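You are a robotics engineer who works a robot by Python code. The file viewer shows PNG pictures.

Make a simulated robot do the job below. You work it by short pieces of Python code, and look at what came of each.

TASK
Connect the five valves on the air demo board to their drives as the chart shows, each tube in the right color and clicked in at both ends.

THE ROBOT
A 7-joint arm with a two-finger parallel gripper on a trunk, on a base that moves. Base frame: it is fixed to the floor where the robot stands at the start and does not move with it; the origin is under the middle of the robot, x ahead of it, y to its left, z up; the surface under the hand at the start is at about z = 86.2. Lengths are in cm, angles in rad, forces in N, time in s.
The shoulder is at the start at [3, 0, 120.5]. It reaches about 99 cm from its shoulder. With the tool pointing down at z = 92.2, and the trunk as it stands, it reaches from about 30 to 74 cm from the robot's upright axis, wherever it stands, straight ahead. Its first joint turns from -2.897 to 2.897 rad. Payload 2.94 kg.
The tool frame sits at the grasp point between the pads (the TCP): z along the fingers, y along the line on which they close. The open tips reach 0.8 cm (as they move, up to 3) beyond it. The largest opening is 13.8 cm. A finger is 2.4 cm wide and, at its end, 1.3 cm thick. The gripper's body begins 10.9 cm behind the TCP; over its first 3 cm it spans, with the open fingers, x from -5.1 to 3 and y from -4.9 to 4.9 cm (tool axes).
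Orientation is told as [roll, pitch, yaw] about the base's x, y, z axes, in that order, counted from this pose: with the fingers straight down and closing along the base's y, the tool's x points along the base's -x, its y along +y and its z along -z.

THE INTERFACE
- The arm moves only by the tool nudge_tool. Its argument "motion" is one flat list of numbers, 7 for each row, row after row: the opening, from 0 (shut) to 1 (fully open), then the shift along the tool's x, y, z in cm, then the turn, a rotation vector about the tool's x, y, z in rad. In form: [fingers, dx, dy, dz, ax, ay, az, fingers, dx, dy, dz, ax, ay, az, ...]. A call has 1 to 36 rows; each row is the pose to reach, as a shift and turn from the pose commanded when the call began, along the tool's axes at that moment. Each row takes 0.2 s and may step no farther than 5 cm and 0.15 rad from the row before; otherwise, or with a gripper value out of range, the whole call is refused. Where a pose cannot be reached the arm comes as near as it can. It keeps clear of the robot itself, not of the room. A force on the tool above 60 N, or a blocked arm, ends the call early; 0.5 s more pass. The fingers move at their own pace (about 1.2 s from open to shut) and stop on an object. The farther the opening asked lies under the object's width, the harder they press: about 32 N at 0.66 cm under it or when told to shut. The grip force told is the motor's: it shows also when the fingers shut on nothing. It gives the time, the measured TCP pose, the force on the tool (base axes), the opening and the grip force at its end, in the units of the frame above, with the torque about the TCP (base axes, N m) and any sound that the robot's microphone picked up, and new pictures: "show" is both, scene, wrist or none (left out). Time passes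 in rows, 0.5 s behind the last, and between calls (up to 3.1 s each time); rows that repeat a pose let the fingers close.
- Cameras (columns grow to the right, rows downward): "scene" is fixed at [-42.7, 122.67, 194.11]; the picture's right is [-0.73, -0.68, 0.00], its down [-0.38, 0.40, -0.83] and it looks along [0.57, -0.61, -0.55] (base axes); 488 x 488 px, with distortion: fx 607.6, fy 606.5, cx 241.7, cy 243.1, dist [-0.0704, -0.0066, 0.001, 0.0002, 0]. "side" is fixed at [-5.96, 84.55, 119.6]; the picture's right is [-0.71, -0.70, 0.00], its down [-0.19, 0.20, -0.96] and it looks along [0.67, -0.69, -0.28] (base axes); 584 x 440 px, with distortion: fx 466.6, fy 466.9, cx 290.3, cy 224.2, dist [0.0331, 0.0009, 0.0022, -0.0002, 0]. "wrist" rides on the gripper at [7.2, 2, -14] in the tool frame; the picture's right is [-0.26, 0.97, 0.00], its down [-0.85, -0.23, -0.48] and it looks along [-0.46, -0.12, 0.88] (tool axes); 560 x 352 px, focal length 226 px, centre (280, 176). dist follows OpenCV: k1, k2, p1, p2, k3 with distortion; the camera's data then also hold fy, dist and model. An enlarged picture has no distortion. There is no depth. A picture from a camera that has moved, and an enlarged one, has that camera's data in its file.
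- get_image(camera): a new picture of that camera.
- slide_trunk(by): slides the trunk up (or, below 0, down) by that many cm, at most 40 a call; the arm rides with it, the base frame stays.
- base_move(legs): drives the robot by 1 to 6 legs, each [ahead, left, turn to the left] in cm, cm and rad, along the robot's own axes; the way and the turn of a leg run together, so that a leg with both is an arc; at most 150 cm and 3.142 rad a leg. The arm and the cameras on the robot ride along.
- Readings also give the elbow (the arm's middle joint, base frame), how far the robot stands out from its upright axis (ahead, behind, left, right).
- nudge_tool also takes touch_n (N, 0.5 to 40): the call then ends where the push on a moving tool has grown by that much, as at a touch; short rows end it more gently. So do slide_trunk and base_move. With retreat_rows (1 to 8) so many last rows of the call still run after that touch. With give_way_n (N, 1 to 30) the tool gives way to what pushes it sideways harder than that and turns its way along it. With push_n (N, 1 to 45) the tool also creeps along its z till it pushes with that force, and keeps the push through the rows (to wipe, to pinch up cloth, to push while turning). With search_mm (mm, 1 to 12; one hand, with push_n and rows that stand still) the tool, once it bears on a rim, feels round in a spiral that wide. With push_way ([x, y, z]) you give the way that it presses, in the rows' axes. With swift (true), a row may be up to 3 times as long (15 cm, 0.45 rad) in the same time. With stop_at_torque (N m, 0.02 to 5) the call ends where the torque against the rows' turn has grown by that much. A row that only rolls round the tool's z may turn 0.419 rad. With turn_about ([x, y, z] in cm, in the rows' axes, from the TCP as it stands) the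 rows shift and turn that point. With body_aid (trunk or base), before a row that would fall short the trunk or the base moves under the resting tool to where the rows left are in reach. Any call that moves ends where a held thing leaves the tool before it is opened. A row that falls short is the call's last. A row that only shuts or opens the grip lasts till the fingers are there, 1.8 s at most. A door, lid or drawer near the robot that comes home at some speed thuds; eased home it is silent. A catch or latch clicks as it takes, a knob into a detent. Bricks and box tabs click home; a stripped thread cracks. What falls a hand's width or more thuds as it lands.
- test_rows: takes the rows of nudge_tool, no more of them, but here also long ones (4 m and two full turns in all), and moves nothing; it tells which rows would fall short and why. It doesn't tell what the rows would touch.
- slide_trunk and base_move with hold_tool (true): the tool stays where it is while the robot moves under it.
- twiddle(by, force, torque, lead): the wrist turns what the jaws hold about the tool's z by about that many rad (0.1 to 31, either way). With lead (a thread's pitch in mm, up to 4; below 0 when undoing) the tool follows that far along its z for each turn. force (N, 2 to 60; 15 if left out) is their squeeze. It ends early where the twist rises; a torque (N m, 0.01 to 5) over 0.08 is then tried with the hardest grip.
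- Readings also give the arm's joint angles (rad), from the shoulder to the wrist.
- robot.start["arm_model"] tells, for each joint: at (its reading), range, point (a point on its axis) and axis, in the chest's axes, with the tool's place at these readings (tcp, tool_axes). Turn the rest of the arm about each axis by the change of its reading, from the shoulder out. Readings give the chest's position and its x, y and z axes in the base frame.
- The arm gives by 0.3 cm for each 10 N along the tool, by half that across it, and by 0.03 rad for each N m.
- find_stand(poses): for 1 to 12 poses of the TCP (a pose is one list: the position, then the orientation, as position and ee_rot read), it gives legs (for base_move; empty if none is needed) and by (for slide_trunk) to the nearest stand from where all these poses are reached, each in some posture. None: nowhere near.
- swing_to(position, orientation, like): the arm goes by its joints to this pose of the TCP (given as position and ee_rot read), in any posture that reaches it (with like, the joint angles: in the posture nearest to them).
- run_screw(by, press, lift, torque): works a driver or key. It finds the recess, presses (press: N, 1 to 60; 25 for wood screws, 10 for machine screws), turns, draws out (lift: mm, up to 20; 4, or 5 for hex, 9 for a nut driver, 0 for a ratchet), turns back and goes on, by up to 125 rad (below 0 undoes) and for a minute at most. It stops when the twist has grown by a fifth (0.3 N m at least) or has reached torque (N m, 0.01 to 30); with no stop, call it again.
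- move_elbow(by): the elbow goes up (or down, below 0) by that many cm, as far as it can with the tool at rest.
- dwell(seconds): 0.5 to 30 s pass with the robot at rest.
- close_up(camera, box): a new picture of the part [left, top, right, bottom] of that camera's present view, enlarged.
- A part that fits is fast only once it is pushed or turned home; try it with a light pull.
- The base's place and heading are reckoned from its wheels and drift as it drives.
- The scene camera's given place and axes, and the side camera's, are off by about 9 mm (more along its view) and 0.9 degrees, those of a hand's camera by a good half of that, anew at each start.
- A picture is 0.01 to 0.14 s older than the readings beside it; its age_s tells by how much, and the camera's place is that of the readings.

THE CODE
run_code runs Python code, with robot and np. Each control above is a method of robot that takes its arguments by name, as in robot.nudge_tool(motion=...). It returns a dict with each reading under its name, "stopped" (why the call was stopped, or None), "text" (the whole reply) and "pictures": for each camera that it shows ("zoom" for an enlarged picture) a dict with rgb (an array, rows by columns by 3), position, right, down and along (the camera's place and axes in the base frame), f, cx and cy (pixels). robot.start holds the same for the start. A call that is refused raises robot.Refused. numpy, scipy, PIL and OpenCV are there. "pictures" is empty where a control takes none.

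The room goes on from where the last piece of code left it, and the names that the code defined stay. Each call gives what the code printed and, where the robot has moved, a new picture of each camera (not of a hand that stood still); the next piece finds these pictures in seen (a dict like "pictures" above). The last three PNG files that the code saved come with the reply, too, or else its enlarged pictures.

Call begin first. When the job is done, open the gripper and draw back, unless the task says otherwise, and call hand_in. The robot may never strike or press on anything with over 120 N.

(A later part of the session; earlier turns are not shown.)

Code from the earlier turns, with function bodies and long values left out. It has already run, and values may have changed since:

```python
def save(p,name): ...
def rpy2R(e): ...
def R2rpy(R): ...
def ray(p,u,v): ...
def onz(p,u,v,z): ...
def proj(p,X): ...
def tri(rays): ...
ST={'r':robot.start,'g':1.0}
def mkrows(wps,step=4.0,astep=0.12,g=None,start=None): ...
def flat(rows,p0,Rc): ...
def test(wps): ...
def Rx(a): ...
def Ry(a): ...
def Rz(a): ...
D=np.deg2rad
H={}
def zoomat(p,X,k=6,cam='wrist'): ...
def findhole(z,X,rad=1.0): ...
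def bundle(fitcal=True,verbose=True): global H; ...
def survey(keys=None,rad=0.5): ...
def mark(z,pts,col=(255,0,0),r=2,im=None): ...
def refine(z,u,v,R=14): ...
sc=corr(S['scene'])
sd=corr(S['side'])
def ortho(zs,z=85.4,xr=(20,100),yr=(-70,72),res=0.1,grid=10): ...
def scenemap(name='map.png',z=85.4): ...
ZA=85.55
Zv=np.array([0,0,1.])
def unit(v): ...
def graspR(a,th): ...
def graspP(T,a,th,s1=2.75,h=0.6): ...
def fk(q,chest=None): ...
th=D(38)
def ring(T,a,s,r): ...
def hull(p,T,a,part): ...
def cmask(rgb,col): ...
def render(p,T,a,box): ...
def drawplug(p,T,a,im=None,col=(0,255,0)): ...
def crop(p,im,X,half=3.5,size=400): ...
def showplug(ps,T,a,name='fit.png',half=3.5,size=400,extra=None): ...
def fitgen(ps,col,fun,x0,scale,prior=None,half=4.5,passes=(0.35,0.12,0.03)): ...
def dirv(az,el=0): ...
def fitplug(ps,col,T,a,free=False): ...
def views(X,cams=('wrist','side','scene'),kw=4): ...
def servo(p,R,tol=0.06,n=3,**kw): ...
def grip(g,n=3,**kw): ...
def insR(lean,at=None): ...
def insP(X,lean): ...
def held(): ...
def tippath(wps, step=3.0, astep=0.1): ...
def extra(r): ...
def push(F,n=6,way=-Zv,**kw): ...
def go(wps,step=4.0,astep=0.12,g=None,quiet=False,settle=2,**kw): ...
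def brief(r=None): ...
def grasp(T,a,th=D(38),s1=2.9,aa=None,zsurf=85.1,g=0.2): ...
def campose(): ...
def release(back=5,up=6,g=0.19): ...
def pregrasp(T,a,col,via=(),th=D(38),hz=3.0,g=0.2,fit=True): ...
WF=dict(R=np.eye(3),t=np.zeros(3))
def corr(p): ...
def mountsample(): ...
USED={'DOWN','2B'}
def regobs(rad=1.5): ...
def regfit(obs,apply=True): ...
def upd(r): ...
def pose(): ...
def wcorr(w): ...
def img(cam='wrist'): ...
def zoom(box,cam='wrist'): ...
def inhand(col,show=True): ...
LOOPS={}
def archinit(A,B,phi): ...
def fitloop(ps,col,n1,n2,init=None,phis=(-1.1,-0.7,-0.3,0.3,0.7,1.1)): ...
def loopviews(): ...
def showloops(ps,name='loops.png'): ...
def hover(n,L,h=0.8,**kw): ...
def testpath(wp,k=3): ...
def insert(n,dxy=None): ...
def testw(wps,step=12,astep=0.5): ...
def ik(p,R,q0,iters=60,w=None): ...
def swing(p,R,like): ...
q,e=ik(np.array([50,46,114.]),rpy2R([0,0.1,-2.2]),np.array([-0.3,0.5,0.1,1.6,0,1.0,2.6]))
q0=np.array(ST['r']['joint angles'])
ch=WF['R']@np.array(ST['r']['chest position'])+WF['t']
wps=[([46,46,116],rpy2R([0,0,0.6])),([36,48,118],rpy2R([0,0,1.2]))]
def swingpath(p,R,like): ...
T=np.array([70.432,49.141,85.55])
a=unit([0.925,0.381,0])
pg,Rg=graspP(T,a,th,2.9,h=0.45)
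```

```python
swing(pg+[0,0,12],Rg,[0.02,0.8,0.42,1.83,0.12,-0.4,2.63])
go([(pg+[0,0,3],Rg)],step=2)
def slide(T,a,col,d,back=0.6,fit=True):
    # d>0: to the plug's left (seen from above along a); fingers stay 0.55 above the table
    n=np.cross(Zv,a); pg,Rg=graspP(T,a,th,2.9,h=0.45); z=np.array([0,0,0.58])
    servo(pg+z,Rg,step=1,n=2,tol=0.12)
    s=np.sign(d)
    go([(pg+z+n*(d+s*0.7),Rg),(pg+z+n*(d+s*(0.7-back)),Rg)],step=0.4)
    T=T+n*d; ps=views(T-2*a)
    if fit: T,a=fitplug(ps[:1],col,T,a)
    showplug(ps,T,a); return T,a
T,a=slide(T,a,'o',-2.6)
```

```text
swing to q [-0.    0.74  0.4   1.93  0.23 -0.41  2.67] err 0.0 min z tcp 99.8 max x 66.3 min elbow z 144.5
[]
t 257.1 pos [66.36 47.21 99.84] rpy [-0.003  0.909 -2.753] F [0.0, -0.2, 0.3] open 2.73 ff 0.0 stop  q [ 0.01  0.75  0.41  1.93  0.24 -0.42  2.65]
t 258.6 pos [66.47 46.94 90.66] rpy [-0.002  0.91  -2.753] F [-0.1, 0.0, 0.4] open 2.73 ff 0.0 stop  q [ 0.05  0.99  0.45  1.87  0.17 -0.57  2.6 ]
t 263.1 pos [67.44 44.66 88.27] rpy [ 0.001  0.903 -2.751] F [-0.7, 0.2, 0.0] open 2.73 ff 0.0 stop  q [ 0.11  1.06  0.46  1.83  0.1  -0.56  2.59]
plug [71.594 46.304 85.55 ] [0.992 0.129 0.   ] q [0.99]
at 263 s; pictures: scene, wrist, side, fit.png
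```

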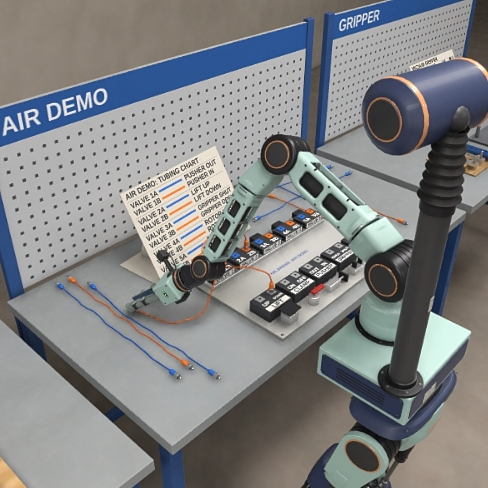

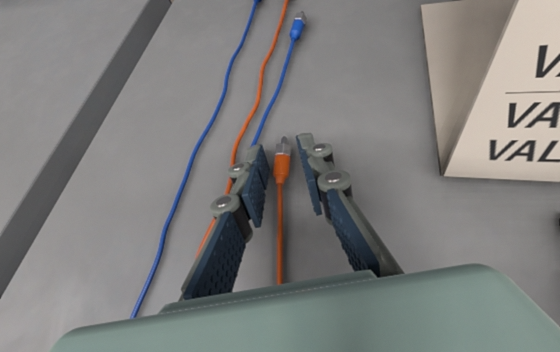

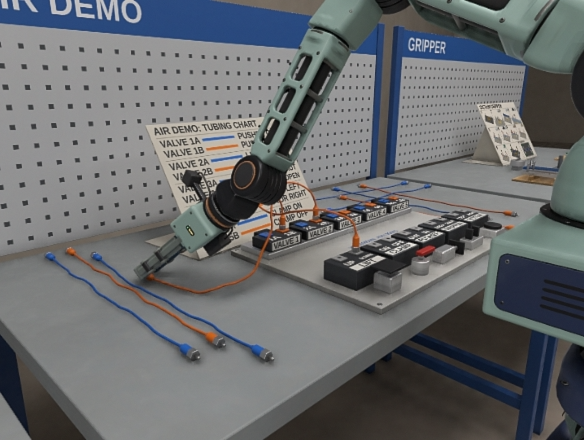

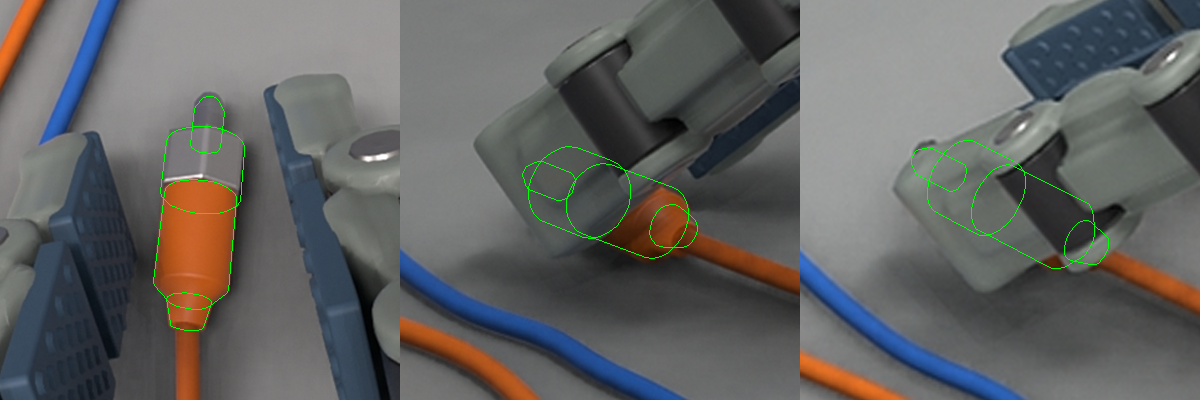

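```python
grasp(T,a,aa=dirv(0.25))
p,R=pose(); go([(p+[-2,0,9],R)],step=1.5)
inhand('o')
swingpath([48,40,107],rpy2R([0,0.0,-1.8]),[-0.2,0.5,0.2,1.8,0,0.8,2.2])
```

```text
touch True C1 [68.678 46.07  85.095] want [68.719 45.931 85.1  ]
t 270.5 pos [67.24 45.39 87.8 ] rpy [ 0.003  0.905 -2.886] F [-0.9, -0.6, 0.0] open 1.27 ff 31.5 stop  q [ 0.    1.06  0.42  1.83  0.32 -0.66  2.57]
in hand [0.954 0.162 4.904] [0.618 0.004 0.786]
t 272.4 pos [65.32 45.21 96.73] rpy [ 0.003  0.905 -2.887] F [0.6, 0.0, -0.1] open 1.27 ff 31.9 stop  q [ 0.02  0.81  0.45  1.98  0.45 -0.58  2.53]
inhand shift [0.348 0.001] [0.82] {'T': array([1.269, 0.   , 5.098]), 'a': array([0.618, 0.   , 0.786]), 'col': 'o'}
[-0.193  0.406  0.162  1.795 -0.078  0.947  2.187] 2.6014588804629503e-07
[65. 46. 97.] [ 44.  40. 114.] [ 31.  26. 143.]
[64. 48. 97.] [ 45.  40. 116.] [ 30.  27. 144.]
[62. 49. 98.] [ 46.  40. 118.] [ 29.  27. 145.]
[60. 50. 99.] [ 47.  40. 120.] [ 27.  28. 147.]
[58. 49. 99.] [ 47.  40. 123.] [ 26.  28. 148.]
[ 55.  48. 101.] [ 48.  40. 126.] [ 24.  28. 149.]
[ 53.  46. 102.] [ 48.  40. 128.] [ 23.  29. 150.]
[ 50.  43. 104.] [ 48.  40. 131.] [ 21.  29. 151.]
[ 48.  40. 107.] [ 48.  40. 134.] [ 20.  29. 152.]
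at 272 s; pictures: scene, wrist, side, ih.png
```

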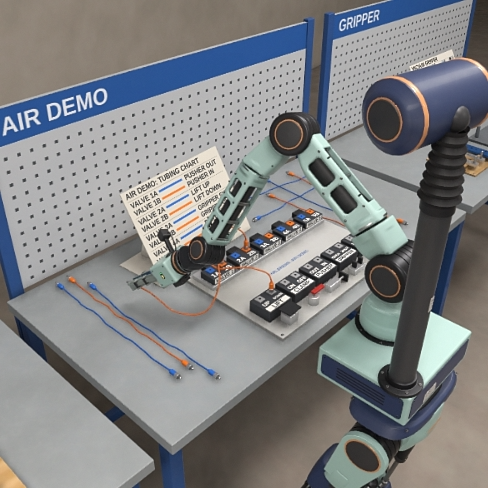

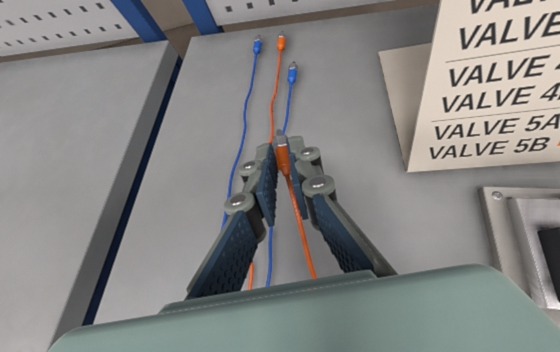

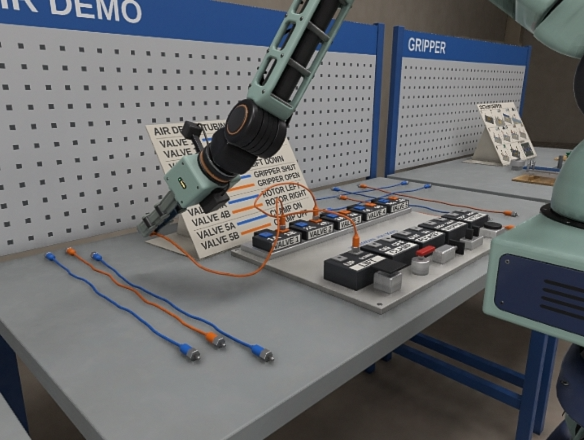

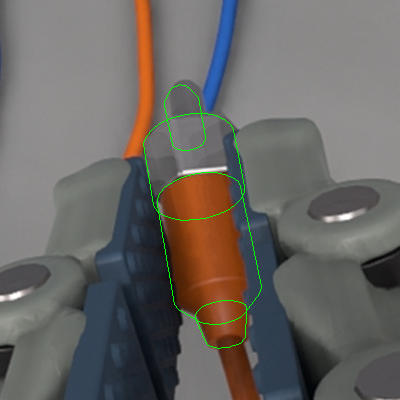

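```python
swing([48,40,107],rpy2R([0,0.0,-1.8]),[-0.2,0.5,0.2,1.8,0,0.8,2.2])
L=D(180)
wp=tippath([([42,28,104],rpy2R([0,-0.1,-1.0])),([40,12,103],rpy2R([0,-0.35,-0.3])),([40,0,99],insR(L)),(H['IN']+[0,0,4],insR(L))],step=2)
if testpath(wp):
    go(wp); ps=hover('IN',L)
```

```text
swing to q [-0.19  0.41  0.16  1.79 -0.08  0.95  2.19] err 0.0 min z tcp 96.8 max x 65.1 min elbow z 142.7
[]
t 275.6 pos [ 47.99  39.66 106.97] rpy [-0.002  0.001 -1.803] F [-0.9, 0.5, -0.5] open 1.27 ff 32.4 stop  q [-0.19  0.4   0.17  1.8  -0.08  0.95  2.19]
t 281.8 pos [39.89 -3.07 99.03] rpy [-0.005 -0.667  0.   ] F [-0.4, 0.1, 0.3] open 1.27 ff 32.2 stop  q [ 0.69  0.44 -0.27  2.34  1.69  0.63 -2.48]
tip-hole [0.032 0.007 0.699] [ 0.002 -0.004 -1.   ] F [0.3, 0.1, -0.2]
at 283 s; pictures: scene, wrist, side, fit.png
```

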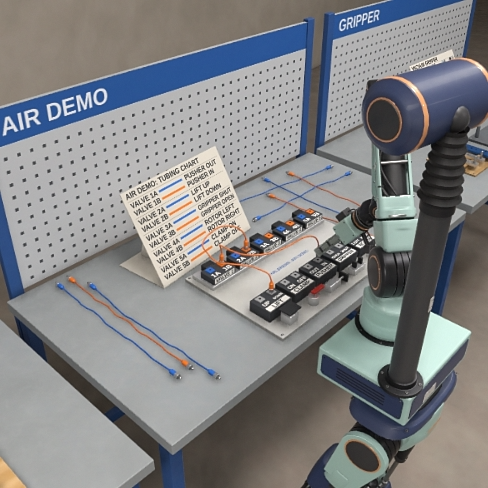

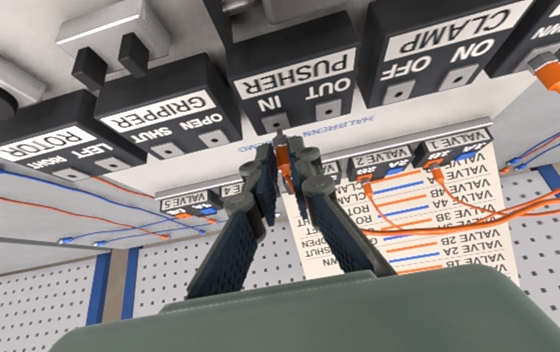

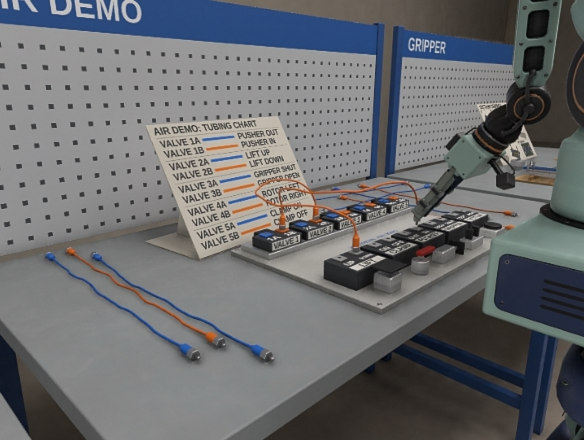

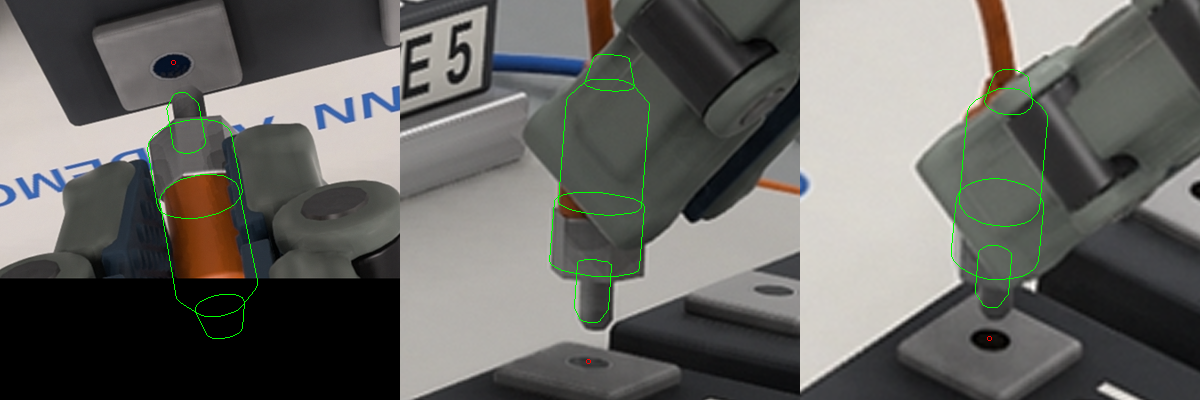

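```python
def insert(n,dxy=None):
    p,R=pose(); d=H[n]-held()[0]; h=-d[2]
    sh=np.array([d[0],d[1],0]) if dxy is None else np.array([dxy[0],dxy[1],0])
    r=go([(p+sh+[0,0,-(h-0.55)],R),(p+sh-[0,0,h+1.2],R)],step=0.12,touch_n=5,settle=0,quiet=True); e=held()[0]-H[n]; print('touch at',e,r['contact_force'])
    snap='snap' in r['text']; dz=lambda:held()[0][2]-H[n][2]
    if not snap:
        r=push(7,6,give_way_n=3); snap|='snap' in r['text']
    if not snap and dz()>-0.27:
        print('on the rim? searching'); r=push(17,3,search_mm=3); snap|='snap' in r['text']
    if not snap and dz()<-0.25:
        r=push(17,10); snap|='snap' in r['text']
    if not snap and dz()<-0.35:
        r=push(22,8); snap|='snap' in r['text']
    print('SNAP' if snap else 'NO SNAP',held()[0]-H[n])
    if snap: USED.add(n)
    else: push(2,4)
    return snap
def seated(n,name='seat.png'):
    X=H[n]-[0,0,0.93]; ps=views(X+[0,0,2],kw=6); showplug(ps,X,-Zv,name=name,size=300)
ok=insert('IN',(0.2,-0.13))
if ok: ok=release(back=5,up=8)
seated('IN')
```

```text
touch at [ 0.337 -0.175 -0.267] [1.4, -0.3, -0.9]
push 7 tip [42.251 -2.852 89.694] F [-0.5, 0.0, 6.9] open 1.27 ['mean force: [-0.39, 0.07, 5.5]']
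push 17 tip [42.169 -2.924 89.241] F [-3.1, 2.7, 19.6] open 1.27 ['mean force: [-1.83, 0.8, 13.08]', 'heard: snap']
SNAP [ 0.249 -0.117 -0.894]
push 2 tip [42.147 -2.917 89.242] F [0.2, 0.9, 3.0] open 1.27 ['mean force: [-0.11, 1.47, 5.87]']
push 4 tip [42.154 -2.864 89.209] F [-2.0, -0.4, -3.8] open 1.27 ['mean force: [-0.04, 0.11, -5.01]']
PULL TEST held
push 1.5 tip [42.167 -2.862 89.208] F [-4.3, 2.9, 6.8] open 1.27 ['mean force: [-2.53, 1.22, 1.58]']
t 294.6 pos [40.04 -3.18 93.98] rpy [ 0.008 -0.666 -0.002] F [-0.1, -0.3, 0.0] open 2.62 ff 0.0 stop  q [ 0.7   0.59 -0.27  2.31  1.86  0.69 -2.66]
t 297.1 pos [ 36.9   -3.34 105.59] rpy [ 0.01  -0.666 -0.002] F [0.2, -1.0, -0.4] open 2.62 ff 0.1 stop  q [ 0.68  0.22 -0.36  2.35  1.32  0.66 -2.16]
at 297 s; pictures: scene, wrist, side, seat.png
```

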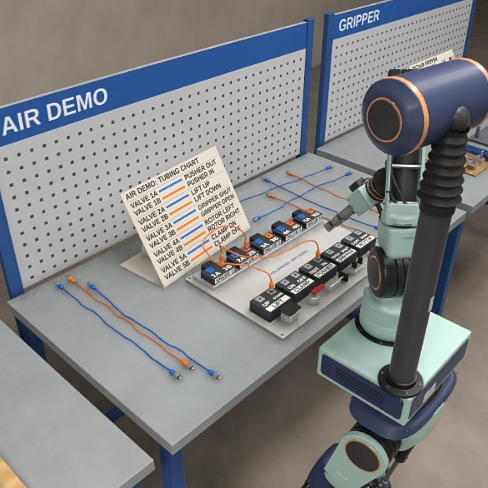

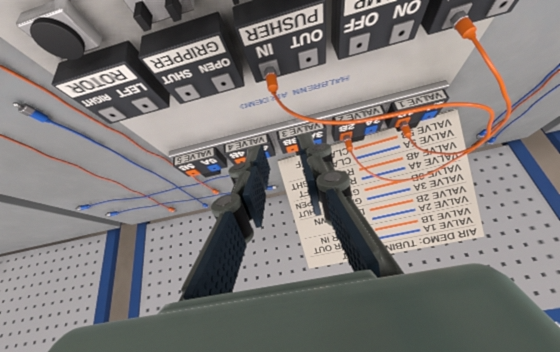

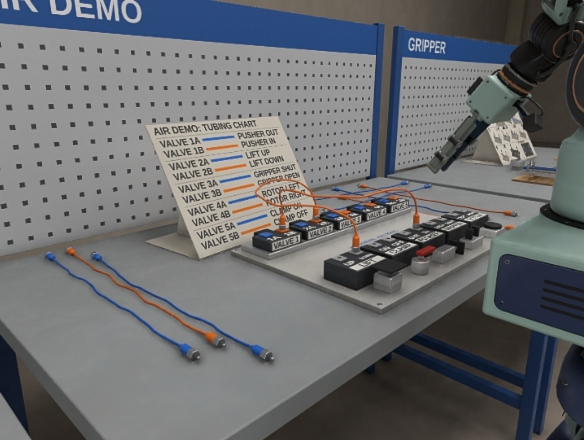

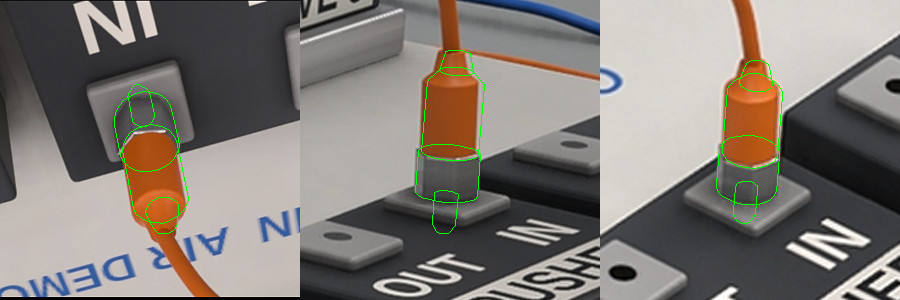

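```python
go([([40,6,113],rpy2R([0,-0.1,0]))])
def loopviews(w=True): 
    ps=[zoomat(sd,[52,2,95],2,'side'),zoomat(sc,[52,2,95],2.6,'scene')]
    return ps+[img()] if w else ps
ps=loopviews()
fitloop(ps,'o','2B','DOWN',init=LOOPS['2B'][2]); fitloop(ps,'o','1B','IN',phis=(-1.4,-1.1,-0.7)); showloops(ps[:2]); print(LOOPS['1B'][2][::2])
```

```text
t 298.7 pos [ 40.06   5.83 112.99] rpy [-0.009 -0.101  0.004] F [0.3, 0.3, 0.4] open 2.62 ff 0.0 stop  q [ 0.19  0.12 -0.32  2.01  0.09  0.93 -0.56]
2B DOWN cost 13.95
1B IN cost 6.68
[[ 61.665  18.217  93.495]
 [ 61.094  19.458  97.132]
 [ 58.617  21.441  99.418]
 [ 55.011  22.603 100.336]
 [ 51.186  21.966 100.203]
 [ 47.778  19.92   99.61 ]
 [ 44.992  17.15   99.725]
 [ 43.477  13.552  99.795]
 [ 42.548   9.764 100.023]
 [ 42.406   5.856  99.947]
 [ 42.274   2.03   99.159]
 [ 42.175  -1.239  97.061]
 [ 41.92   -2.808  93.534]]
at 299 s; pictures: scene, wrist, side, loops.png
```

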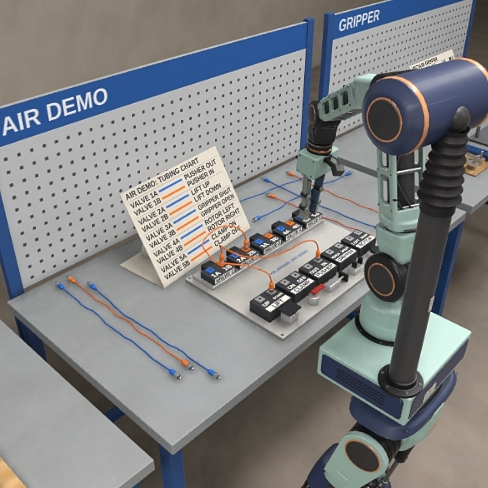

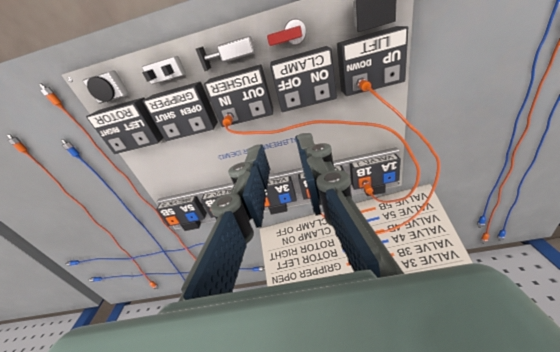

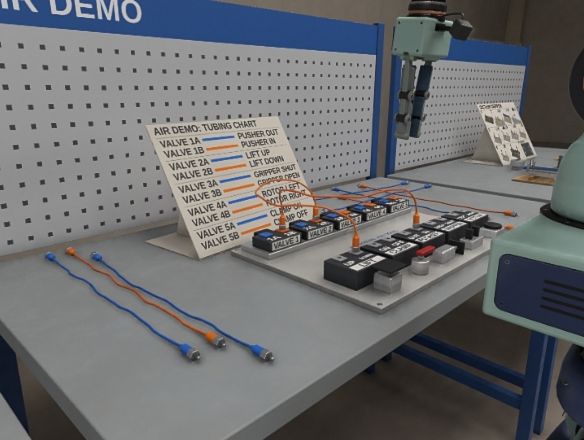

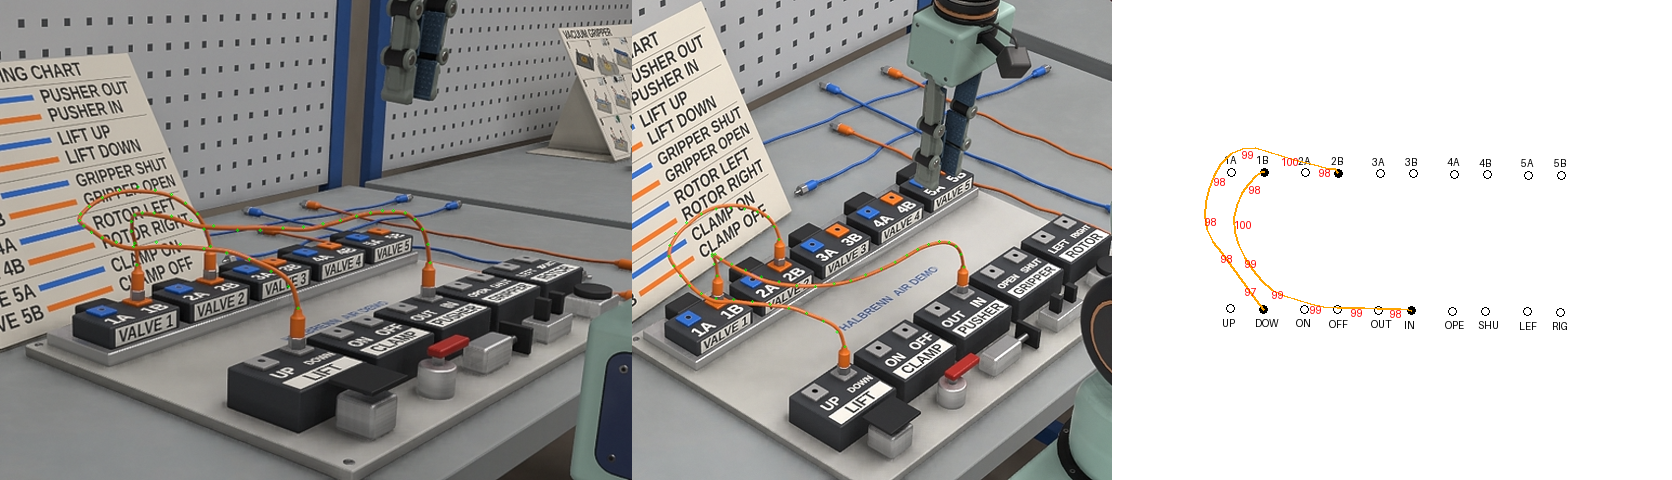

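```python
T,a=pregrasp([32.7,48.4,ZA],[-1,0,0],'b',via=[([38,46,112],rpy2R([0,0.4,0]))])
T=T+[0.1,0,0]
grasp(T,a)
p,R=pose(); go([(p+[-1,0,4],R)],step=1.0)
inhand('b')
```

```text
t 302.8 pos [37.24 48.22 91.05] rpy [0.008 0.912 0.   ] F [-0.4, 0.2, -0.4] open 2.69 ff 0.1 stop  q [-0.33  1.17  0.11  1.24  0.24  1.59  0.33]
plug [32.163 48.57  85.55 ] [-1.     0.013  0.   ] q [0.97]
touch True C1 [35.317 48.443 85.056] want [35.163 48.531 85.1  ]
t 309.2 pos [36.92 48.12 87.76] rpy [ 0.01   0.907 -0.011] F [-0.1, -0.4, 0.5] open 1.29 ff 31.6 stop  q [-0.33  1.22  0.11  1.23  0.24  1.54  0.32]
in hand [1.071 0.074 5.003] [ 0.616 -0.005  0.788]
t 310.7 pos [35.84 48.09 91.71] rpy [ 0.01   0.907 -0.009] F [0.6, 0.6, -0.3] open 1.29 ff 31.8 stop  q [-0.33  1.12  0.12  1.33  0.24  1.54  0.33]
inhand shift [0.008 0.027] [0.79] {'T': array([1.176, 0.   , 4.929]), 'a': array([0.616, 0.   , 0.788]), 'col': 'b'}
at 311 s; pictures: scene, wrist, side, fit.png, ih.png
```

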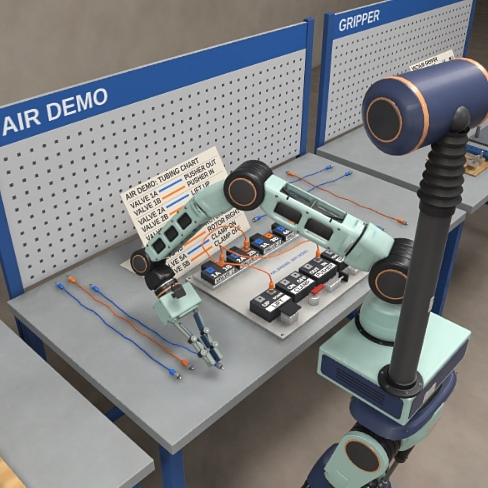

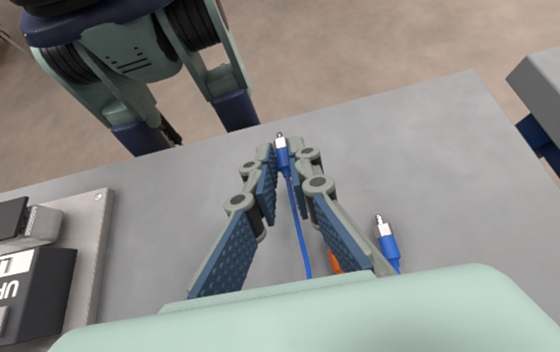

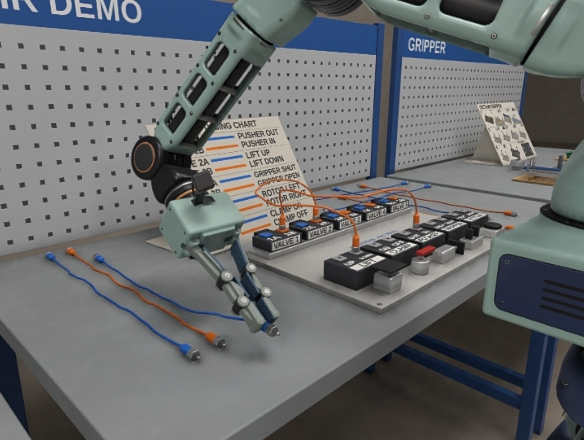

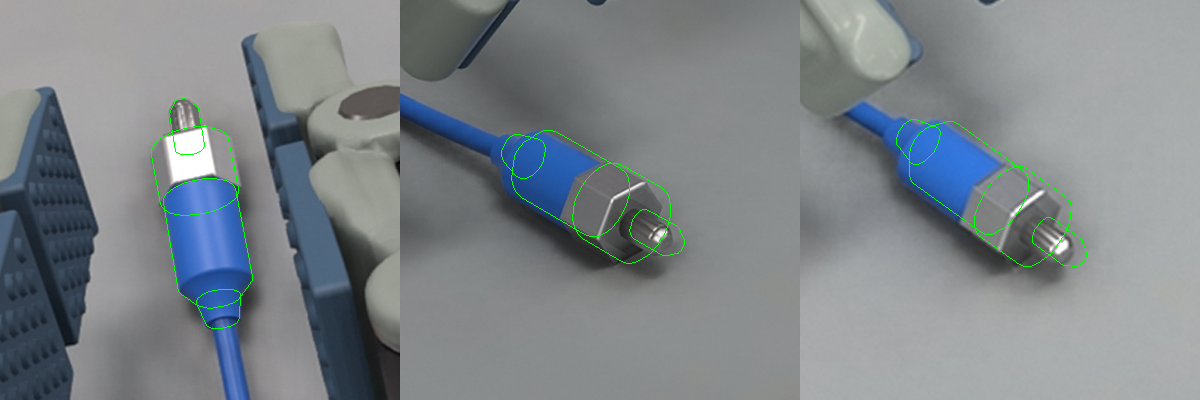

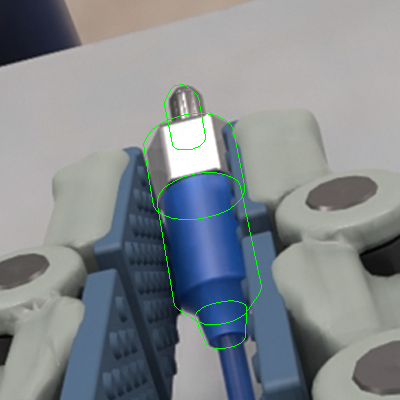

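```python
Rv=rpy2R([0,0.1,0]); L=D(165)
wp=tippath([([30,46,95],Rv),([27,34,97],Rv),([28,26,101],Rv),([42,26,107],rpy2R([0,-0.2,-0.1])),([58,24,105],insR(L)),(H['1A']+[0,0,13],insR(L))],step=2.5)
if testpath(wp):
    go(wp)
    go(tippath([(H['1A']+[0,0,3],insR(L))],step=0.5),touch_n=6)
    ps=hover('1A',L)
    save(zoomat(sc,[58,28,95],3.5,'scene'),'a.png')
```

```text
t 318.5 pos [ 59.58  23.11 107.74] rpy [ 0.001 -0.665 -0.263] F [0.1, 0.5, -0.8] open 1.29 ff 31.7 stop  q [-0.4   0.35 -0.37  2.09 -0.75  0.12  1.07]
t 323.3 pos [59.82 23.12 97.66] rpy [ 0.001 -0.665 -0.263] F [0.4, -1.1, 0.3] open 1.29 ff 31.8 stop  q [-0.65  0.68 -0.68  2.12 -0.63 -0.2   1.14]
tip-hole [-0.071 -0.124  0.698] [ 0.002 -0.001 -1.   ] F [0.1, -0.8, 0.0]
at 325 s; pictures: scene, wrist, side, fit.png, a.png
```

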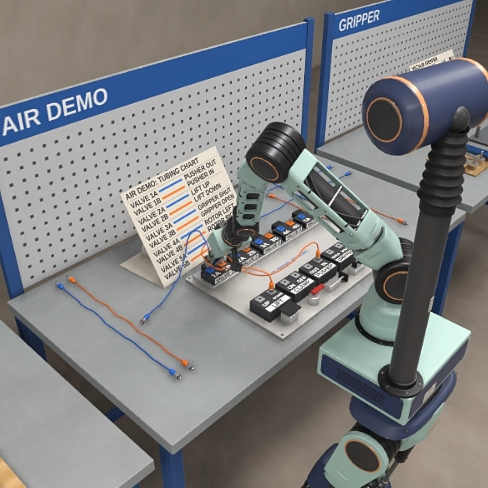

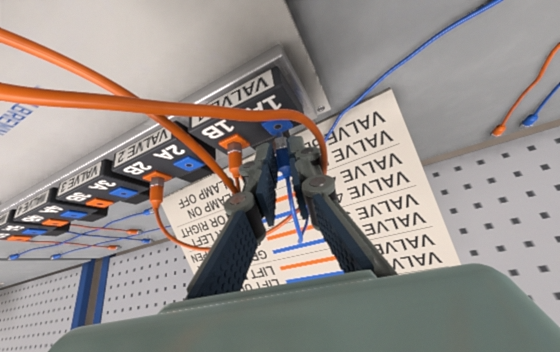

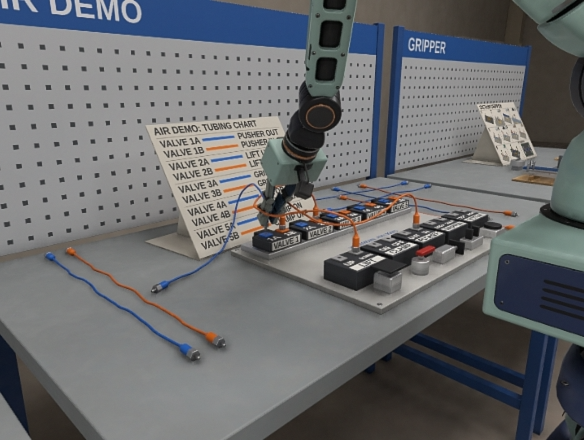

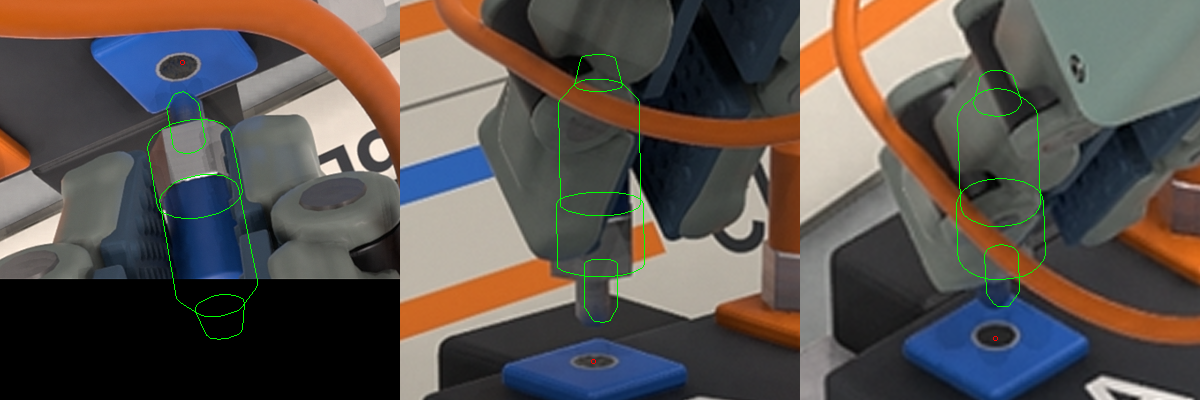

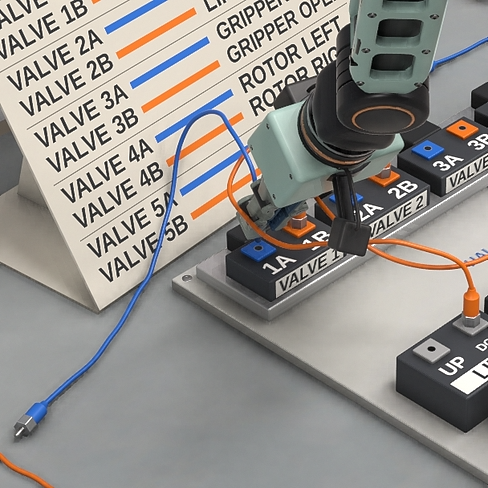

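```python
def release(back=5,up=8,g=0.19,guard=True):
    push(2,4); r=push(4,5,way=Zv); ok=r['contact_force'][2]<-2
    print('PULL TEST', 'held' if ok else 'NOT HELD')
    if not ok: return False
    push(1.5,3)
    grip(g,3); p,R=pose()
    r=go([(p-R[:,2]*back,R),(p-R[:,2]*back+[0,0,up],R)],step=0.5,touch_n=5)
    return not r['stopped']
ok=insert('1A',(0,0))
if ok: ok=release(back=4,up=11)
seated('1A')
zs=[zoomat(sc,X,5,'scene') for X in ([70,45,85],[52,40,85])]
ortho(zs,85.5,(40,85),(15,60),0.07,5).save('a.png')
```

```text
touch at [-0.025 -0.028 -0.121] [0.5, -0.3, 0.0]
push 7 tip [61.647 22.764 89.82 ] F [-0.9, -0.5, 6.5] open 1.29 ['mean force: [-0.94, 0.12, 5.47]']
push 17 tip [61.702 22.951 89.29 ] F [-3.8, 2.0, 17.7] open 1.29 ['mean force: [-2.36, 0.13, 12.93]', 'heard: snap']
SNAP [-0.006  0.023 -0.808]
push 2 tip [61.736 22.791 89.26 ] F [-0.2, 0.4, 1.3] open 1.29 ['mean force: [-1.47, 0.82, 6.22]']
push 4 tip [61.729 22.789 89.267] F [-0.9, 0.9, -4.7] open 1.29 ['mean force: [0.01, 0.04, -4.01]']
PULL TEST held
push 1.5 tip [61.729 22.787 89.272] F [-1.5, 0.4, 4.6] open 1.29 ['mean force: [-2.28, 0.15, 0.69]']
t 336.3 pos [59.77 23.04 93.79] rpy [-0.001 -0.659 -0.261] F [0.0, 0.3, 0.4] open 2.64 ff 0.1 stop  q [-0.65  0.8  -0.68  2.11 -0.55 -0.28  1.12]
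t 342.9 pos [ 57.38  23.83 107.65] rpy [-0.001 -0.659 -0.261] F [1.0, -0.2, 1.3] open 2.64 ff 0.1 stop  q [-0.58  0.32 -0.55  2.16 -0.64  0.1   0.98]
at 343 s; pictures: scene, wrist, side, seat.png, a.png
```

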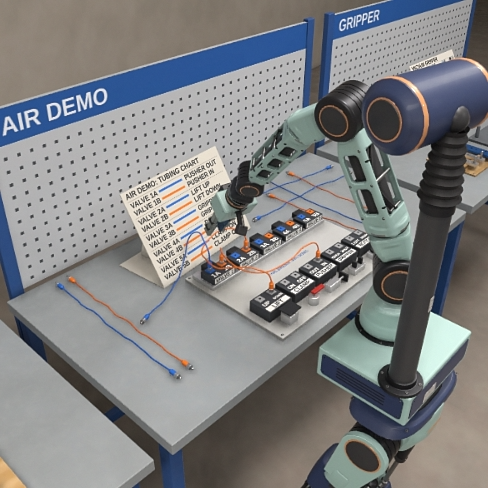

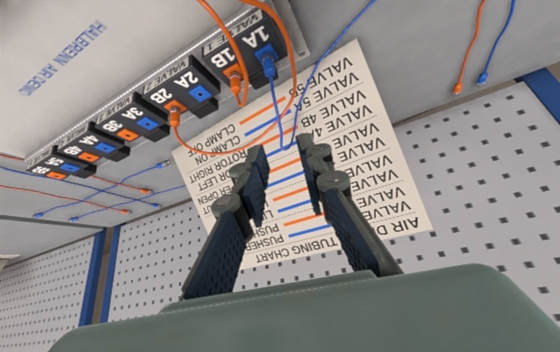

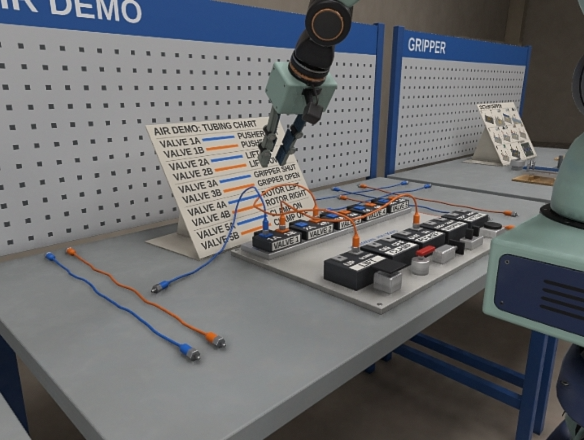

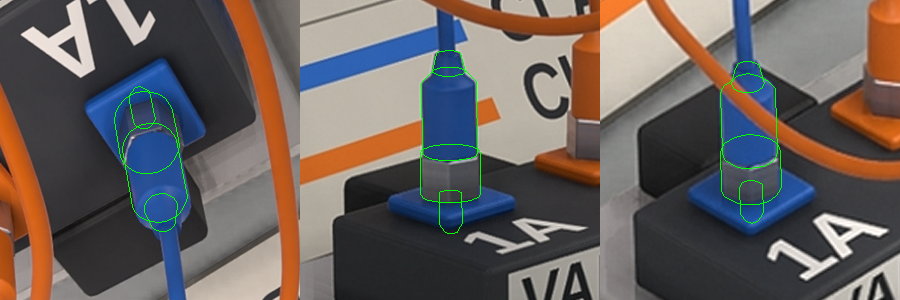

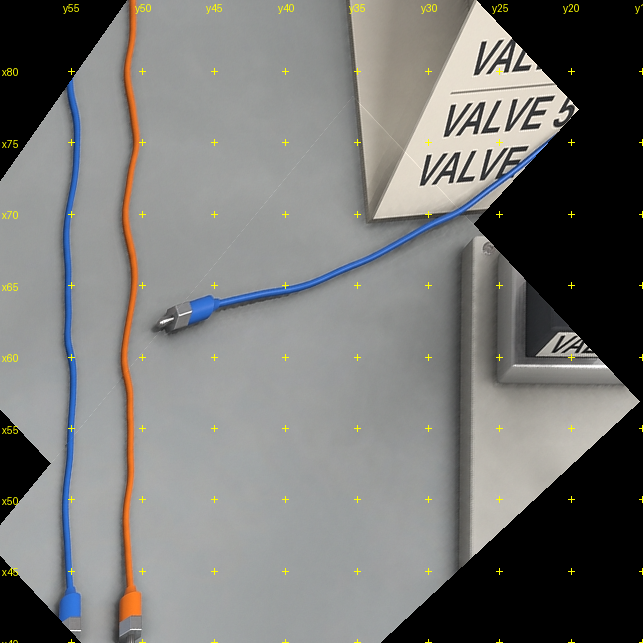

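```python
def s1of(th): return 1.38+2.4*np.sin(th)
def pregrasp(T,a,col,via=(),th=D(38),hz=3.0,g=0.2,fit=True,up=7):
    T=np.array(T,float); a=unit(a)
    pg,Rg=graspP(T,a,th,s1of(th),h=0.45)
    wps=list(via)+[(pg+[0,0,hz+up],Rg),(pg+[0,0,hz],Rg)]
    if not testw(wps+[(pg,Rg)]): raise RuntimeError('unreachable')
    r=go(wps,g=g,settle=3)
    if r['stopped']: raise RuntimeError('stopped')
    ps=views(T-2*a)
    if fit: T,a=fitplug(ps[:1],col,T,a)
    showplug(ps,T,a); return T,a
def testw(wps,step=12,astep=0.4):
    rows=mkrows(wps,step,astep)
    if len(rows)>36: return testw(wps,step*1.5,astep*1.5)
    t=robot.test_rows(motion=flat(rows,*pose()))['text']
    if 'every row' not in t: print(len(rows),t[:400])
    return 'every row' in t
th2=D(50)
T,a=pregrasp([62.2,49,ZA],[-0.3,0.95,0],'b',via=[([52,32,113],rpy2R([0,-0.2,-0.5])),([56,45,110],rpy2R([0,0.3,-1.1]))],th=th2)
save(zoomat(sc,[64,35,97],3,'scene'),'a.png')
```

```text
t 347.2 pos [63.64 44.63 91.01] rpy [ 0.002  0.698 -1.261] F [0.0, -0.5, -0.2] open 2.73 ff 0.0 stop  q [-0.    1.24  0.1   0.94  0.61  1.24  1.02]
plug [62.325 49.115 85.55 ] [-0.314  0.949  0.   ] q [0.97]
at 347 s; pictures: scene, wrist, side, fit.png, a.png
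```

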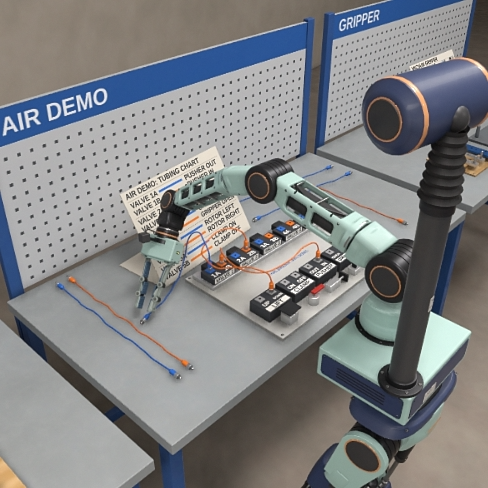

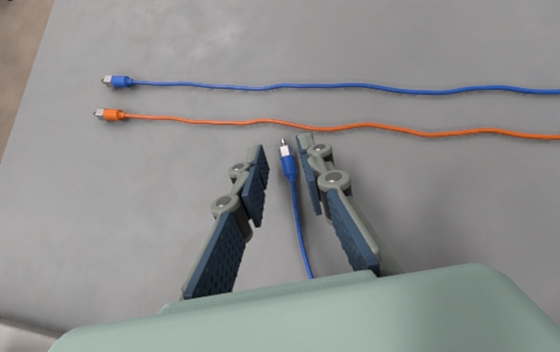

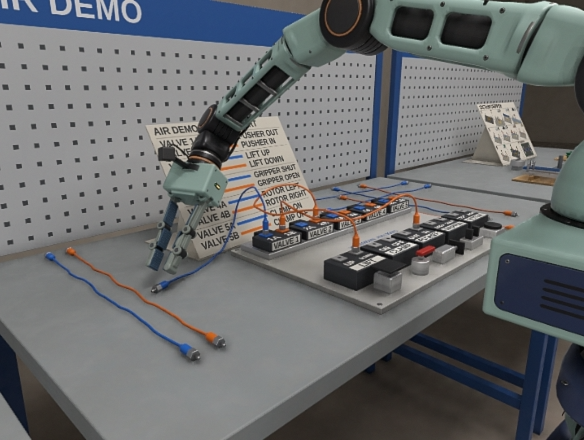

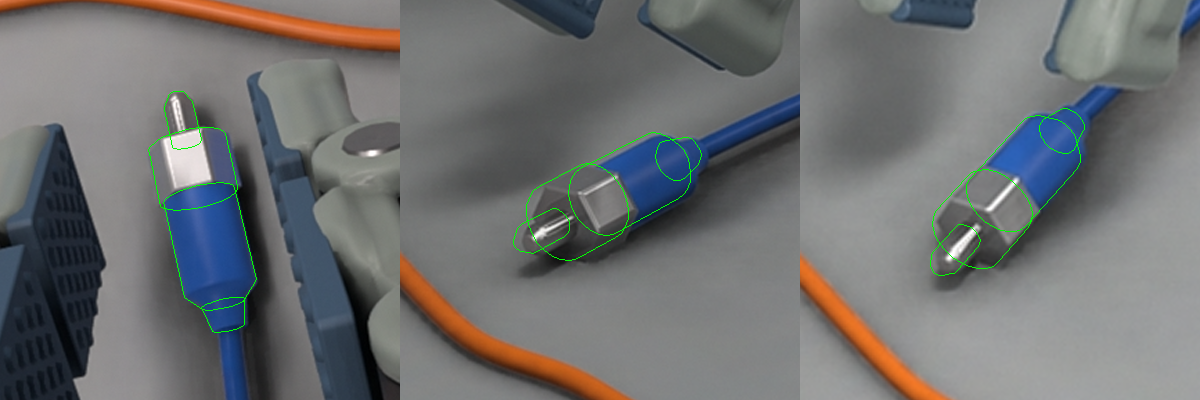

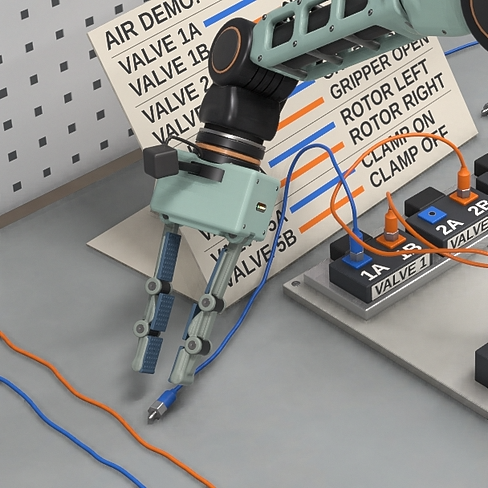

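```python
grasp(T,a,th=th2,s1=s1of(th2))
p,R=pose(); go([(p+[-1,0,5],R)],step=1.0)
inhand('b')
for Ld in (180,-165,-150,165):
    L=D(Ld)
    wp=tippath([([50,42,99],rpy2R([0,0.3,-0.9])),([41,26,104],rpy2R([0,-0.2,-0.3])),([38,8,104],rpy2R([0,-0.5,0])),([38.5,2,100],insR(L)),([39,2,93],insR(L)),(H['OUT']+[0,0,2],insR(L)),(H['OUT']-[0,0,1],insR(L))],step=2)
    print(Ld,testpath(wp))
```

```text
touch True C1 [63.39  46.134 85.063] want [63.336 46.059 85.1  ]
t 353.5 pos [63.75 44.96 88.03] rpy [-0.006  0.695 -1.26 ] F [-0.4, -0.7, -0.1] open 1.28 ff 31.9 stop  q [-0.02  1.31  0.1   0.86  0.61  1.24  1.03]
in hand [ 1.535 -0.094  4.546] [ 0.768 -0.004  0.64 ]
t 355.2 pos [62.75 44.92 93.07] rpy [-0.006  0.695 -1.26 ] F [0.1, -0.5, -0.2] open 1.28 ff 32.1 stop  q [-0.01  1.18  0.1   1.    0.61  1.24  1.03]
inhand shift [-0.084 -0.005] [0.58] {'T': array([1.57 , 0.   , 4.412]), 'a': array([0.768, 0.   , 0.64 ]), 'col': 'b'}
would fall short: row 11, 12 (row 11: joint 4 at its end (1 is at the shoulder); short by 5.0 cm and 0.209 rad; another posture of the arm reaches the last pose; with body_aid the robot looks for a place from which the rows are in reach)
180 False
-165 True
-150 True
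would fall short: row 10, 11, 12, 13, 14 (row 10: joint 4 at its end (1 is at the shoulder); short by 1.1 cm and 0.052 rad; the last pose is in reach with the trunk moved by -25.0 cm; with body_aid the robot looks for a place from which the rows are in reach)
165 False
at 355 s; pictures: scene, wrist, side, ih.png
```

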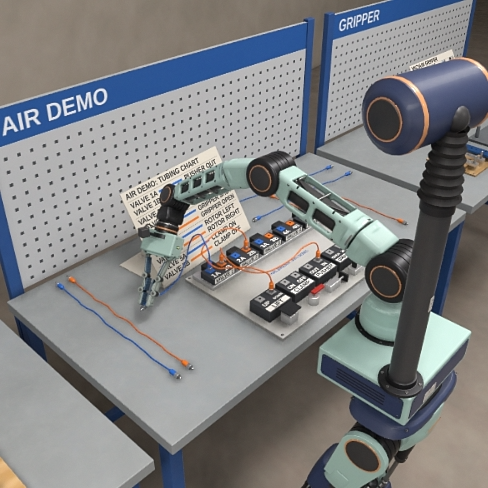

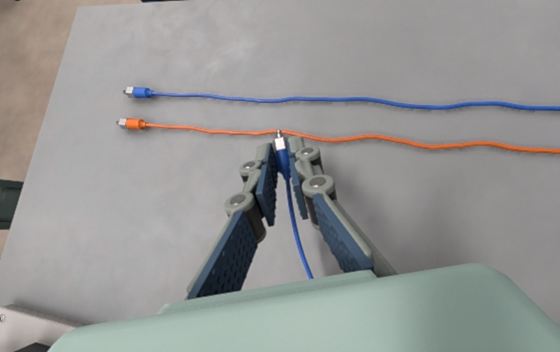

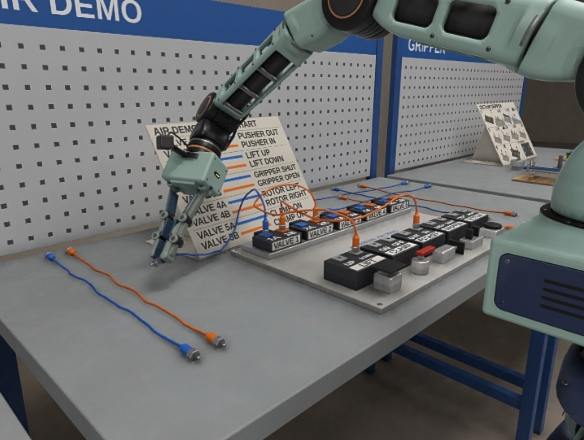

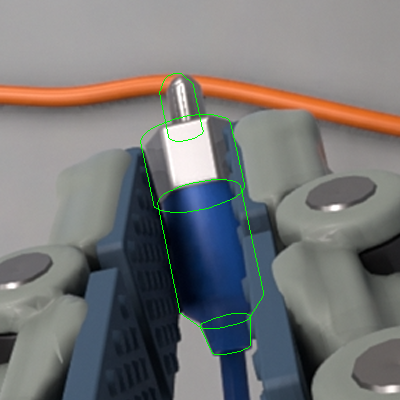

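```python
L=D(-160)
wp=tippath([([50,42,99],rpy2R([0,0.3,-0.9])),([42,26,103],rpy2R([0,-0.2,-0.3]))],step=2)
go(wp)
wp=tippath([([39,12,102],rpy2R([0,-0.55,0.2])),([38.5,3,99],insR(L)),([39,2,93],insR(L)),(H['OUT']+[0,0,2],insR(L))],step=0.5,astep=0.04)
if testpath(wp):
    r=go(wp,touch_n=6)
    if not r['stopped']: ps=hover('OUT',L)
```

```text
t 359.5 pos [ 42.77  25.51 107.42] rpy [-0.005 -0.198 -0.302] F [-0.6, 0.3, -0.7] open 1.28 ff 31.9 stop  q [-0.14  0.1  -0.07  2.23 -0.12  0.63  0.46]
t 374.6 pos [39.74  0.88 96.12] rpy [ 0.001 -0.879  0.352] F [0.7, 0.4, -1.4] open 1.28 ff 32.2 stop  q [ 0.57  0.73 -0.55  2.27  1.67  1.2  -2.84]
tip-hole [-0.055 -0.046  0.874] [ 0.003  0.002 -1.   ] F [0.1, -0.6, 0.1]
at 376 s; pictures: scene, wrist, side, fit.png
```

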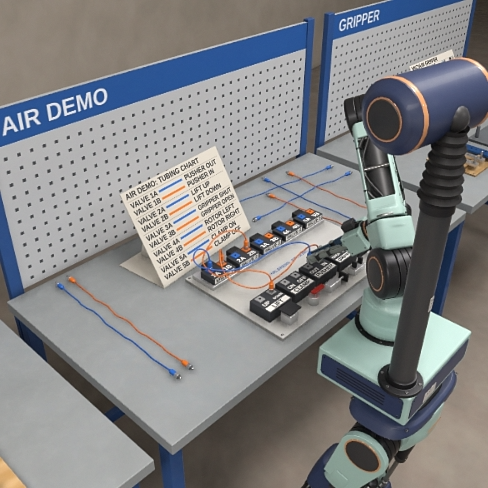

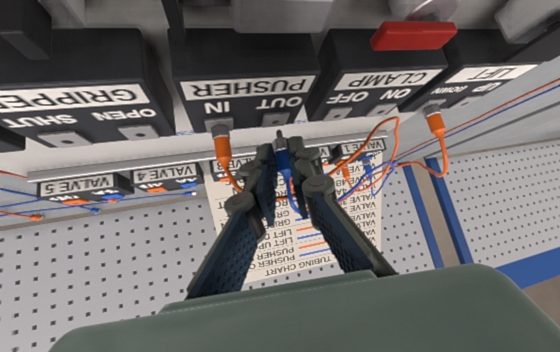

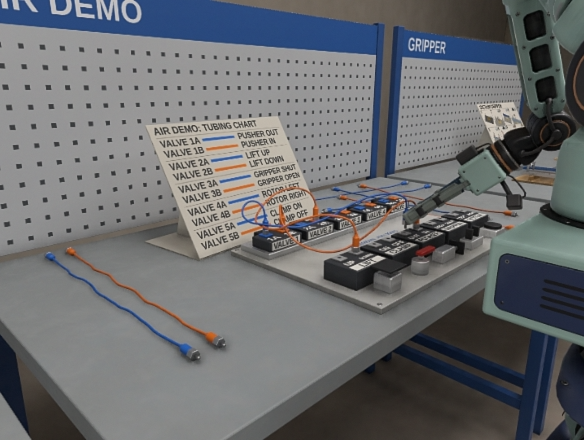

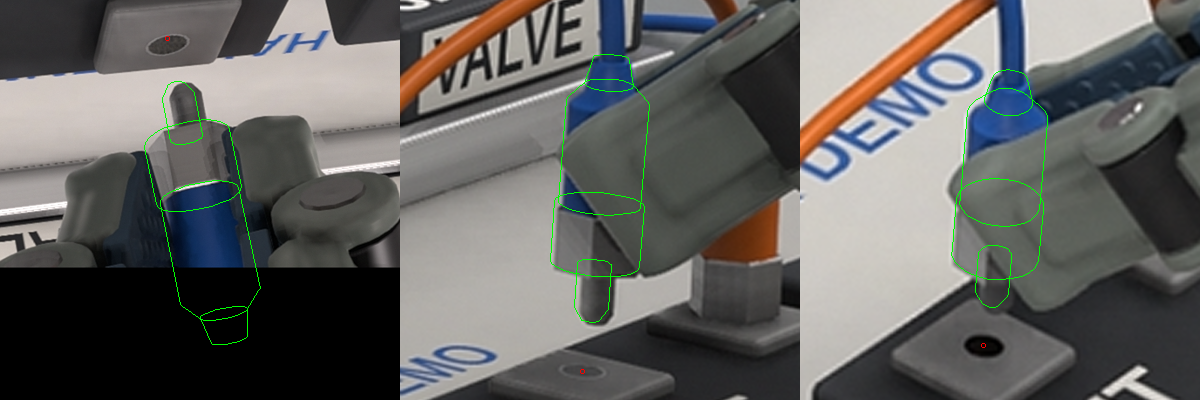

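```python
save(zoomat(sd,[56,16,95],3,'side'),'a.png'); save(zoomat(sc,[54,14,95],4,'scene'),'b.png'); save(zoom([290,90,470,210]),'c.png')
```

```text
at 376 s; pictures: a.png, b.png, c.png
```

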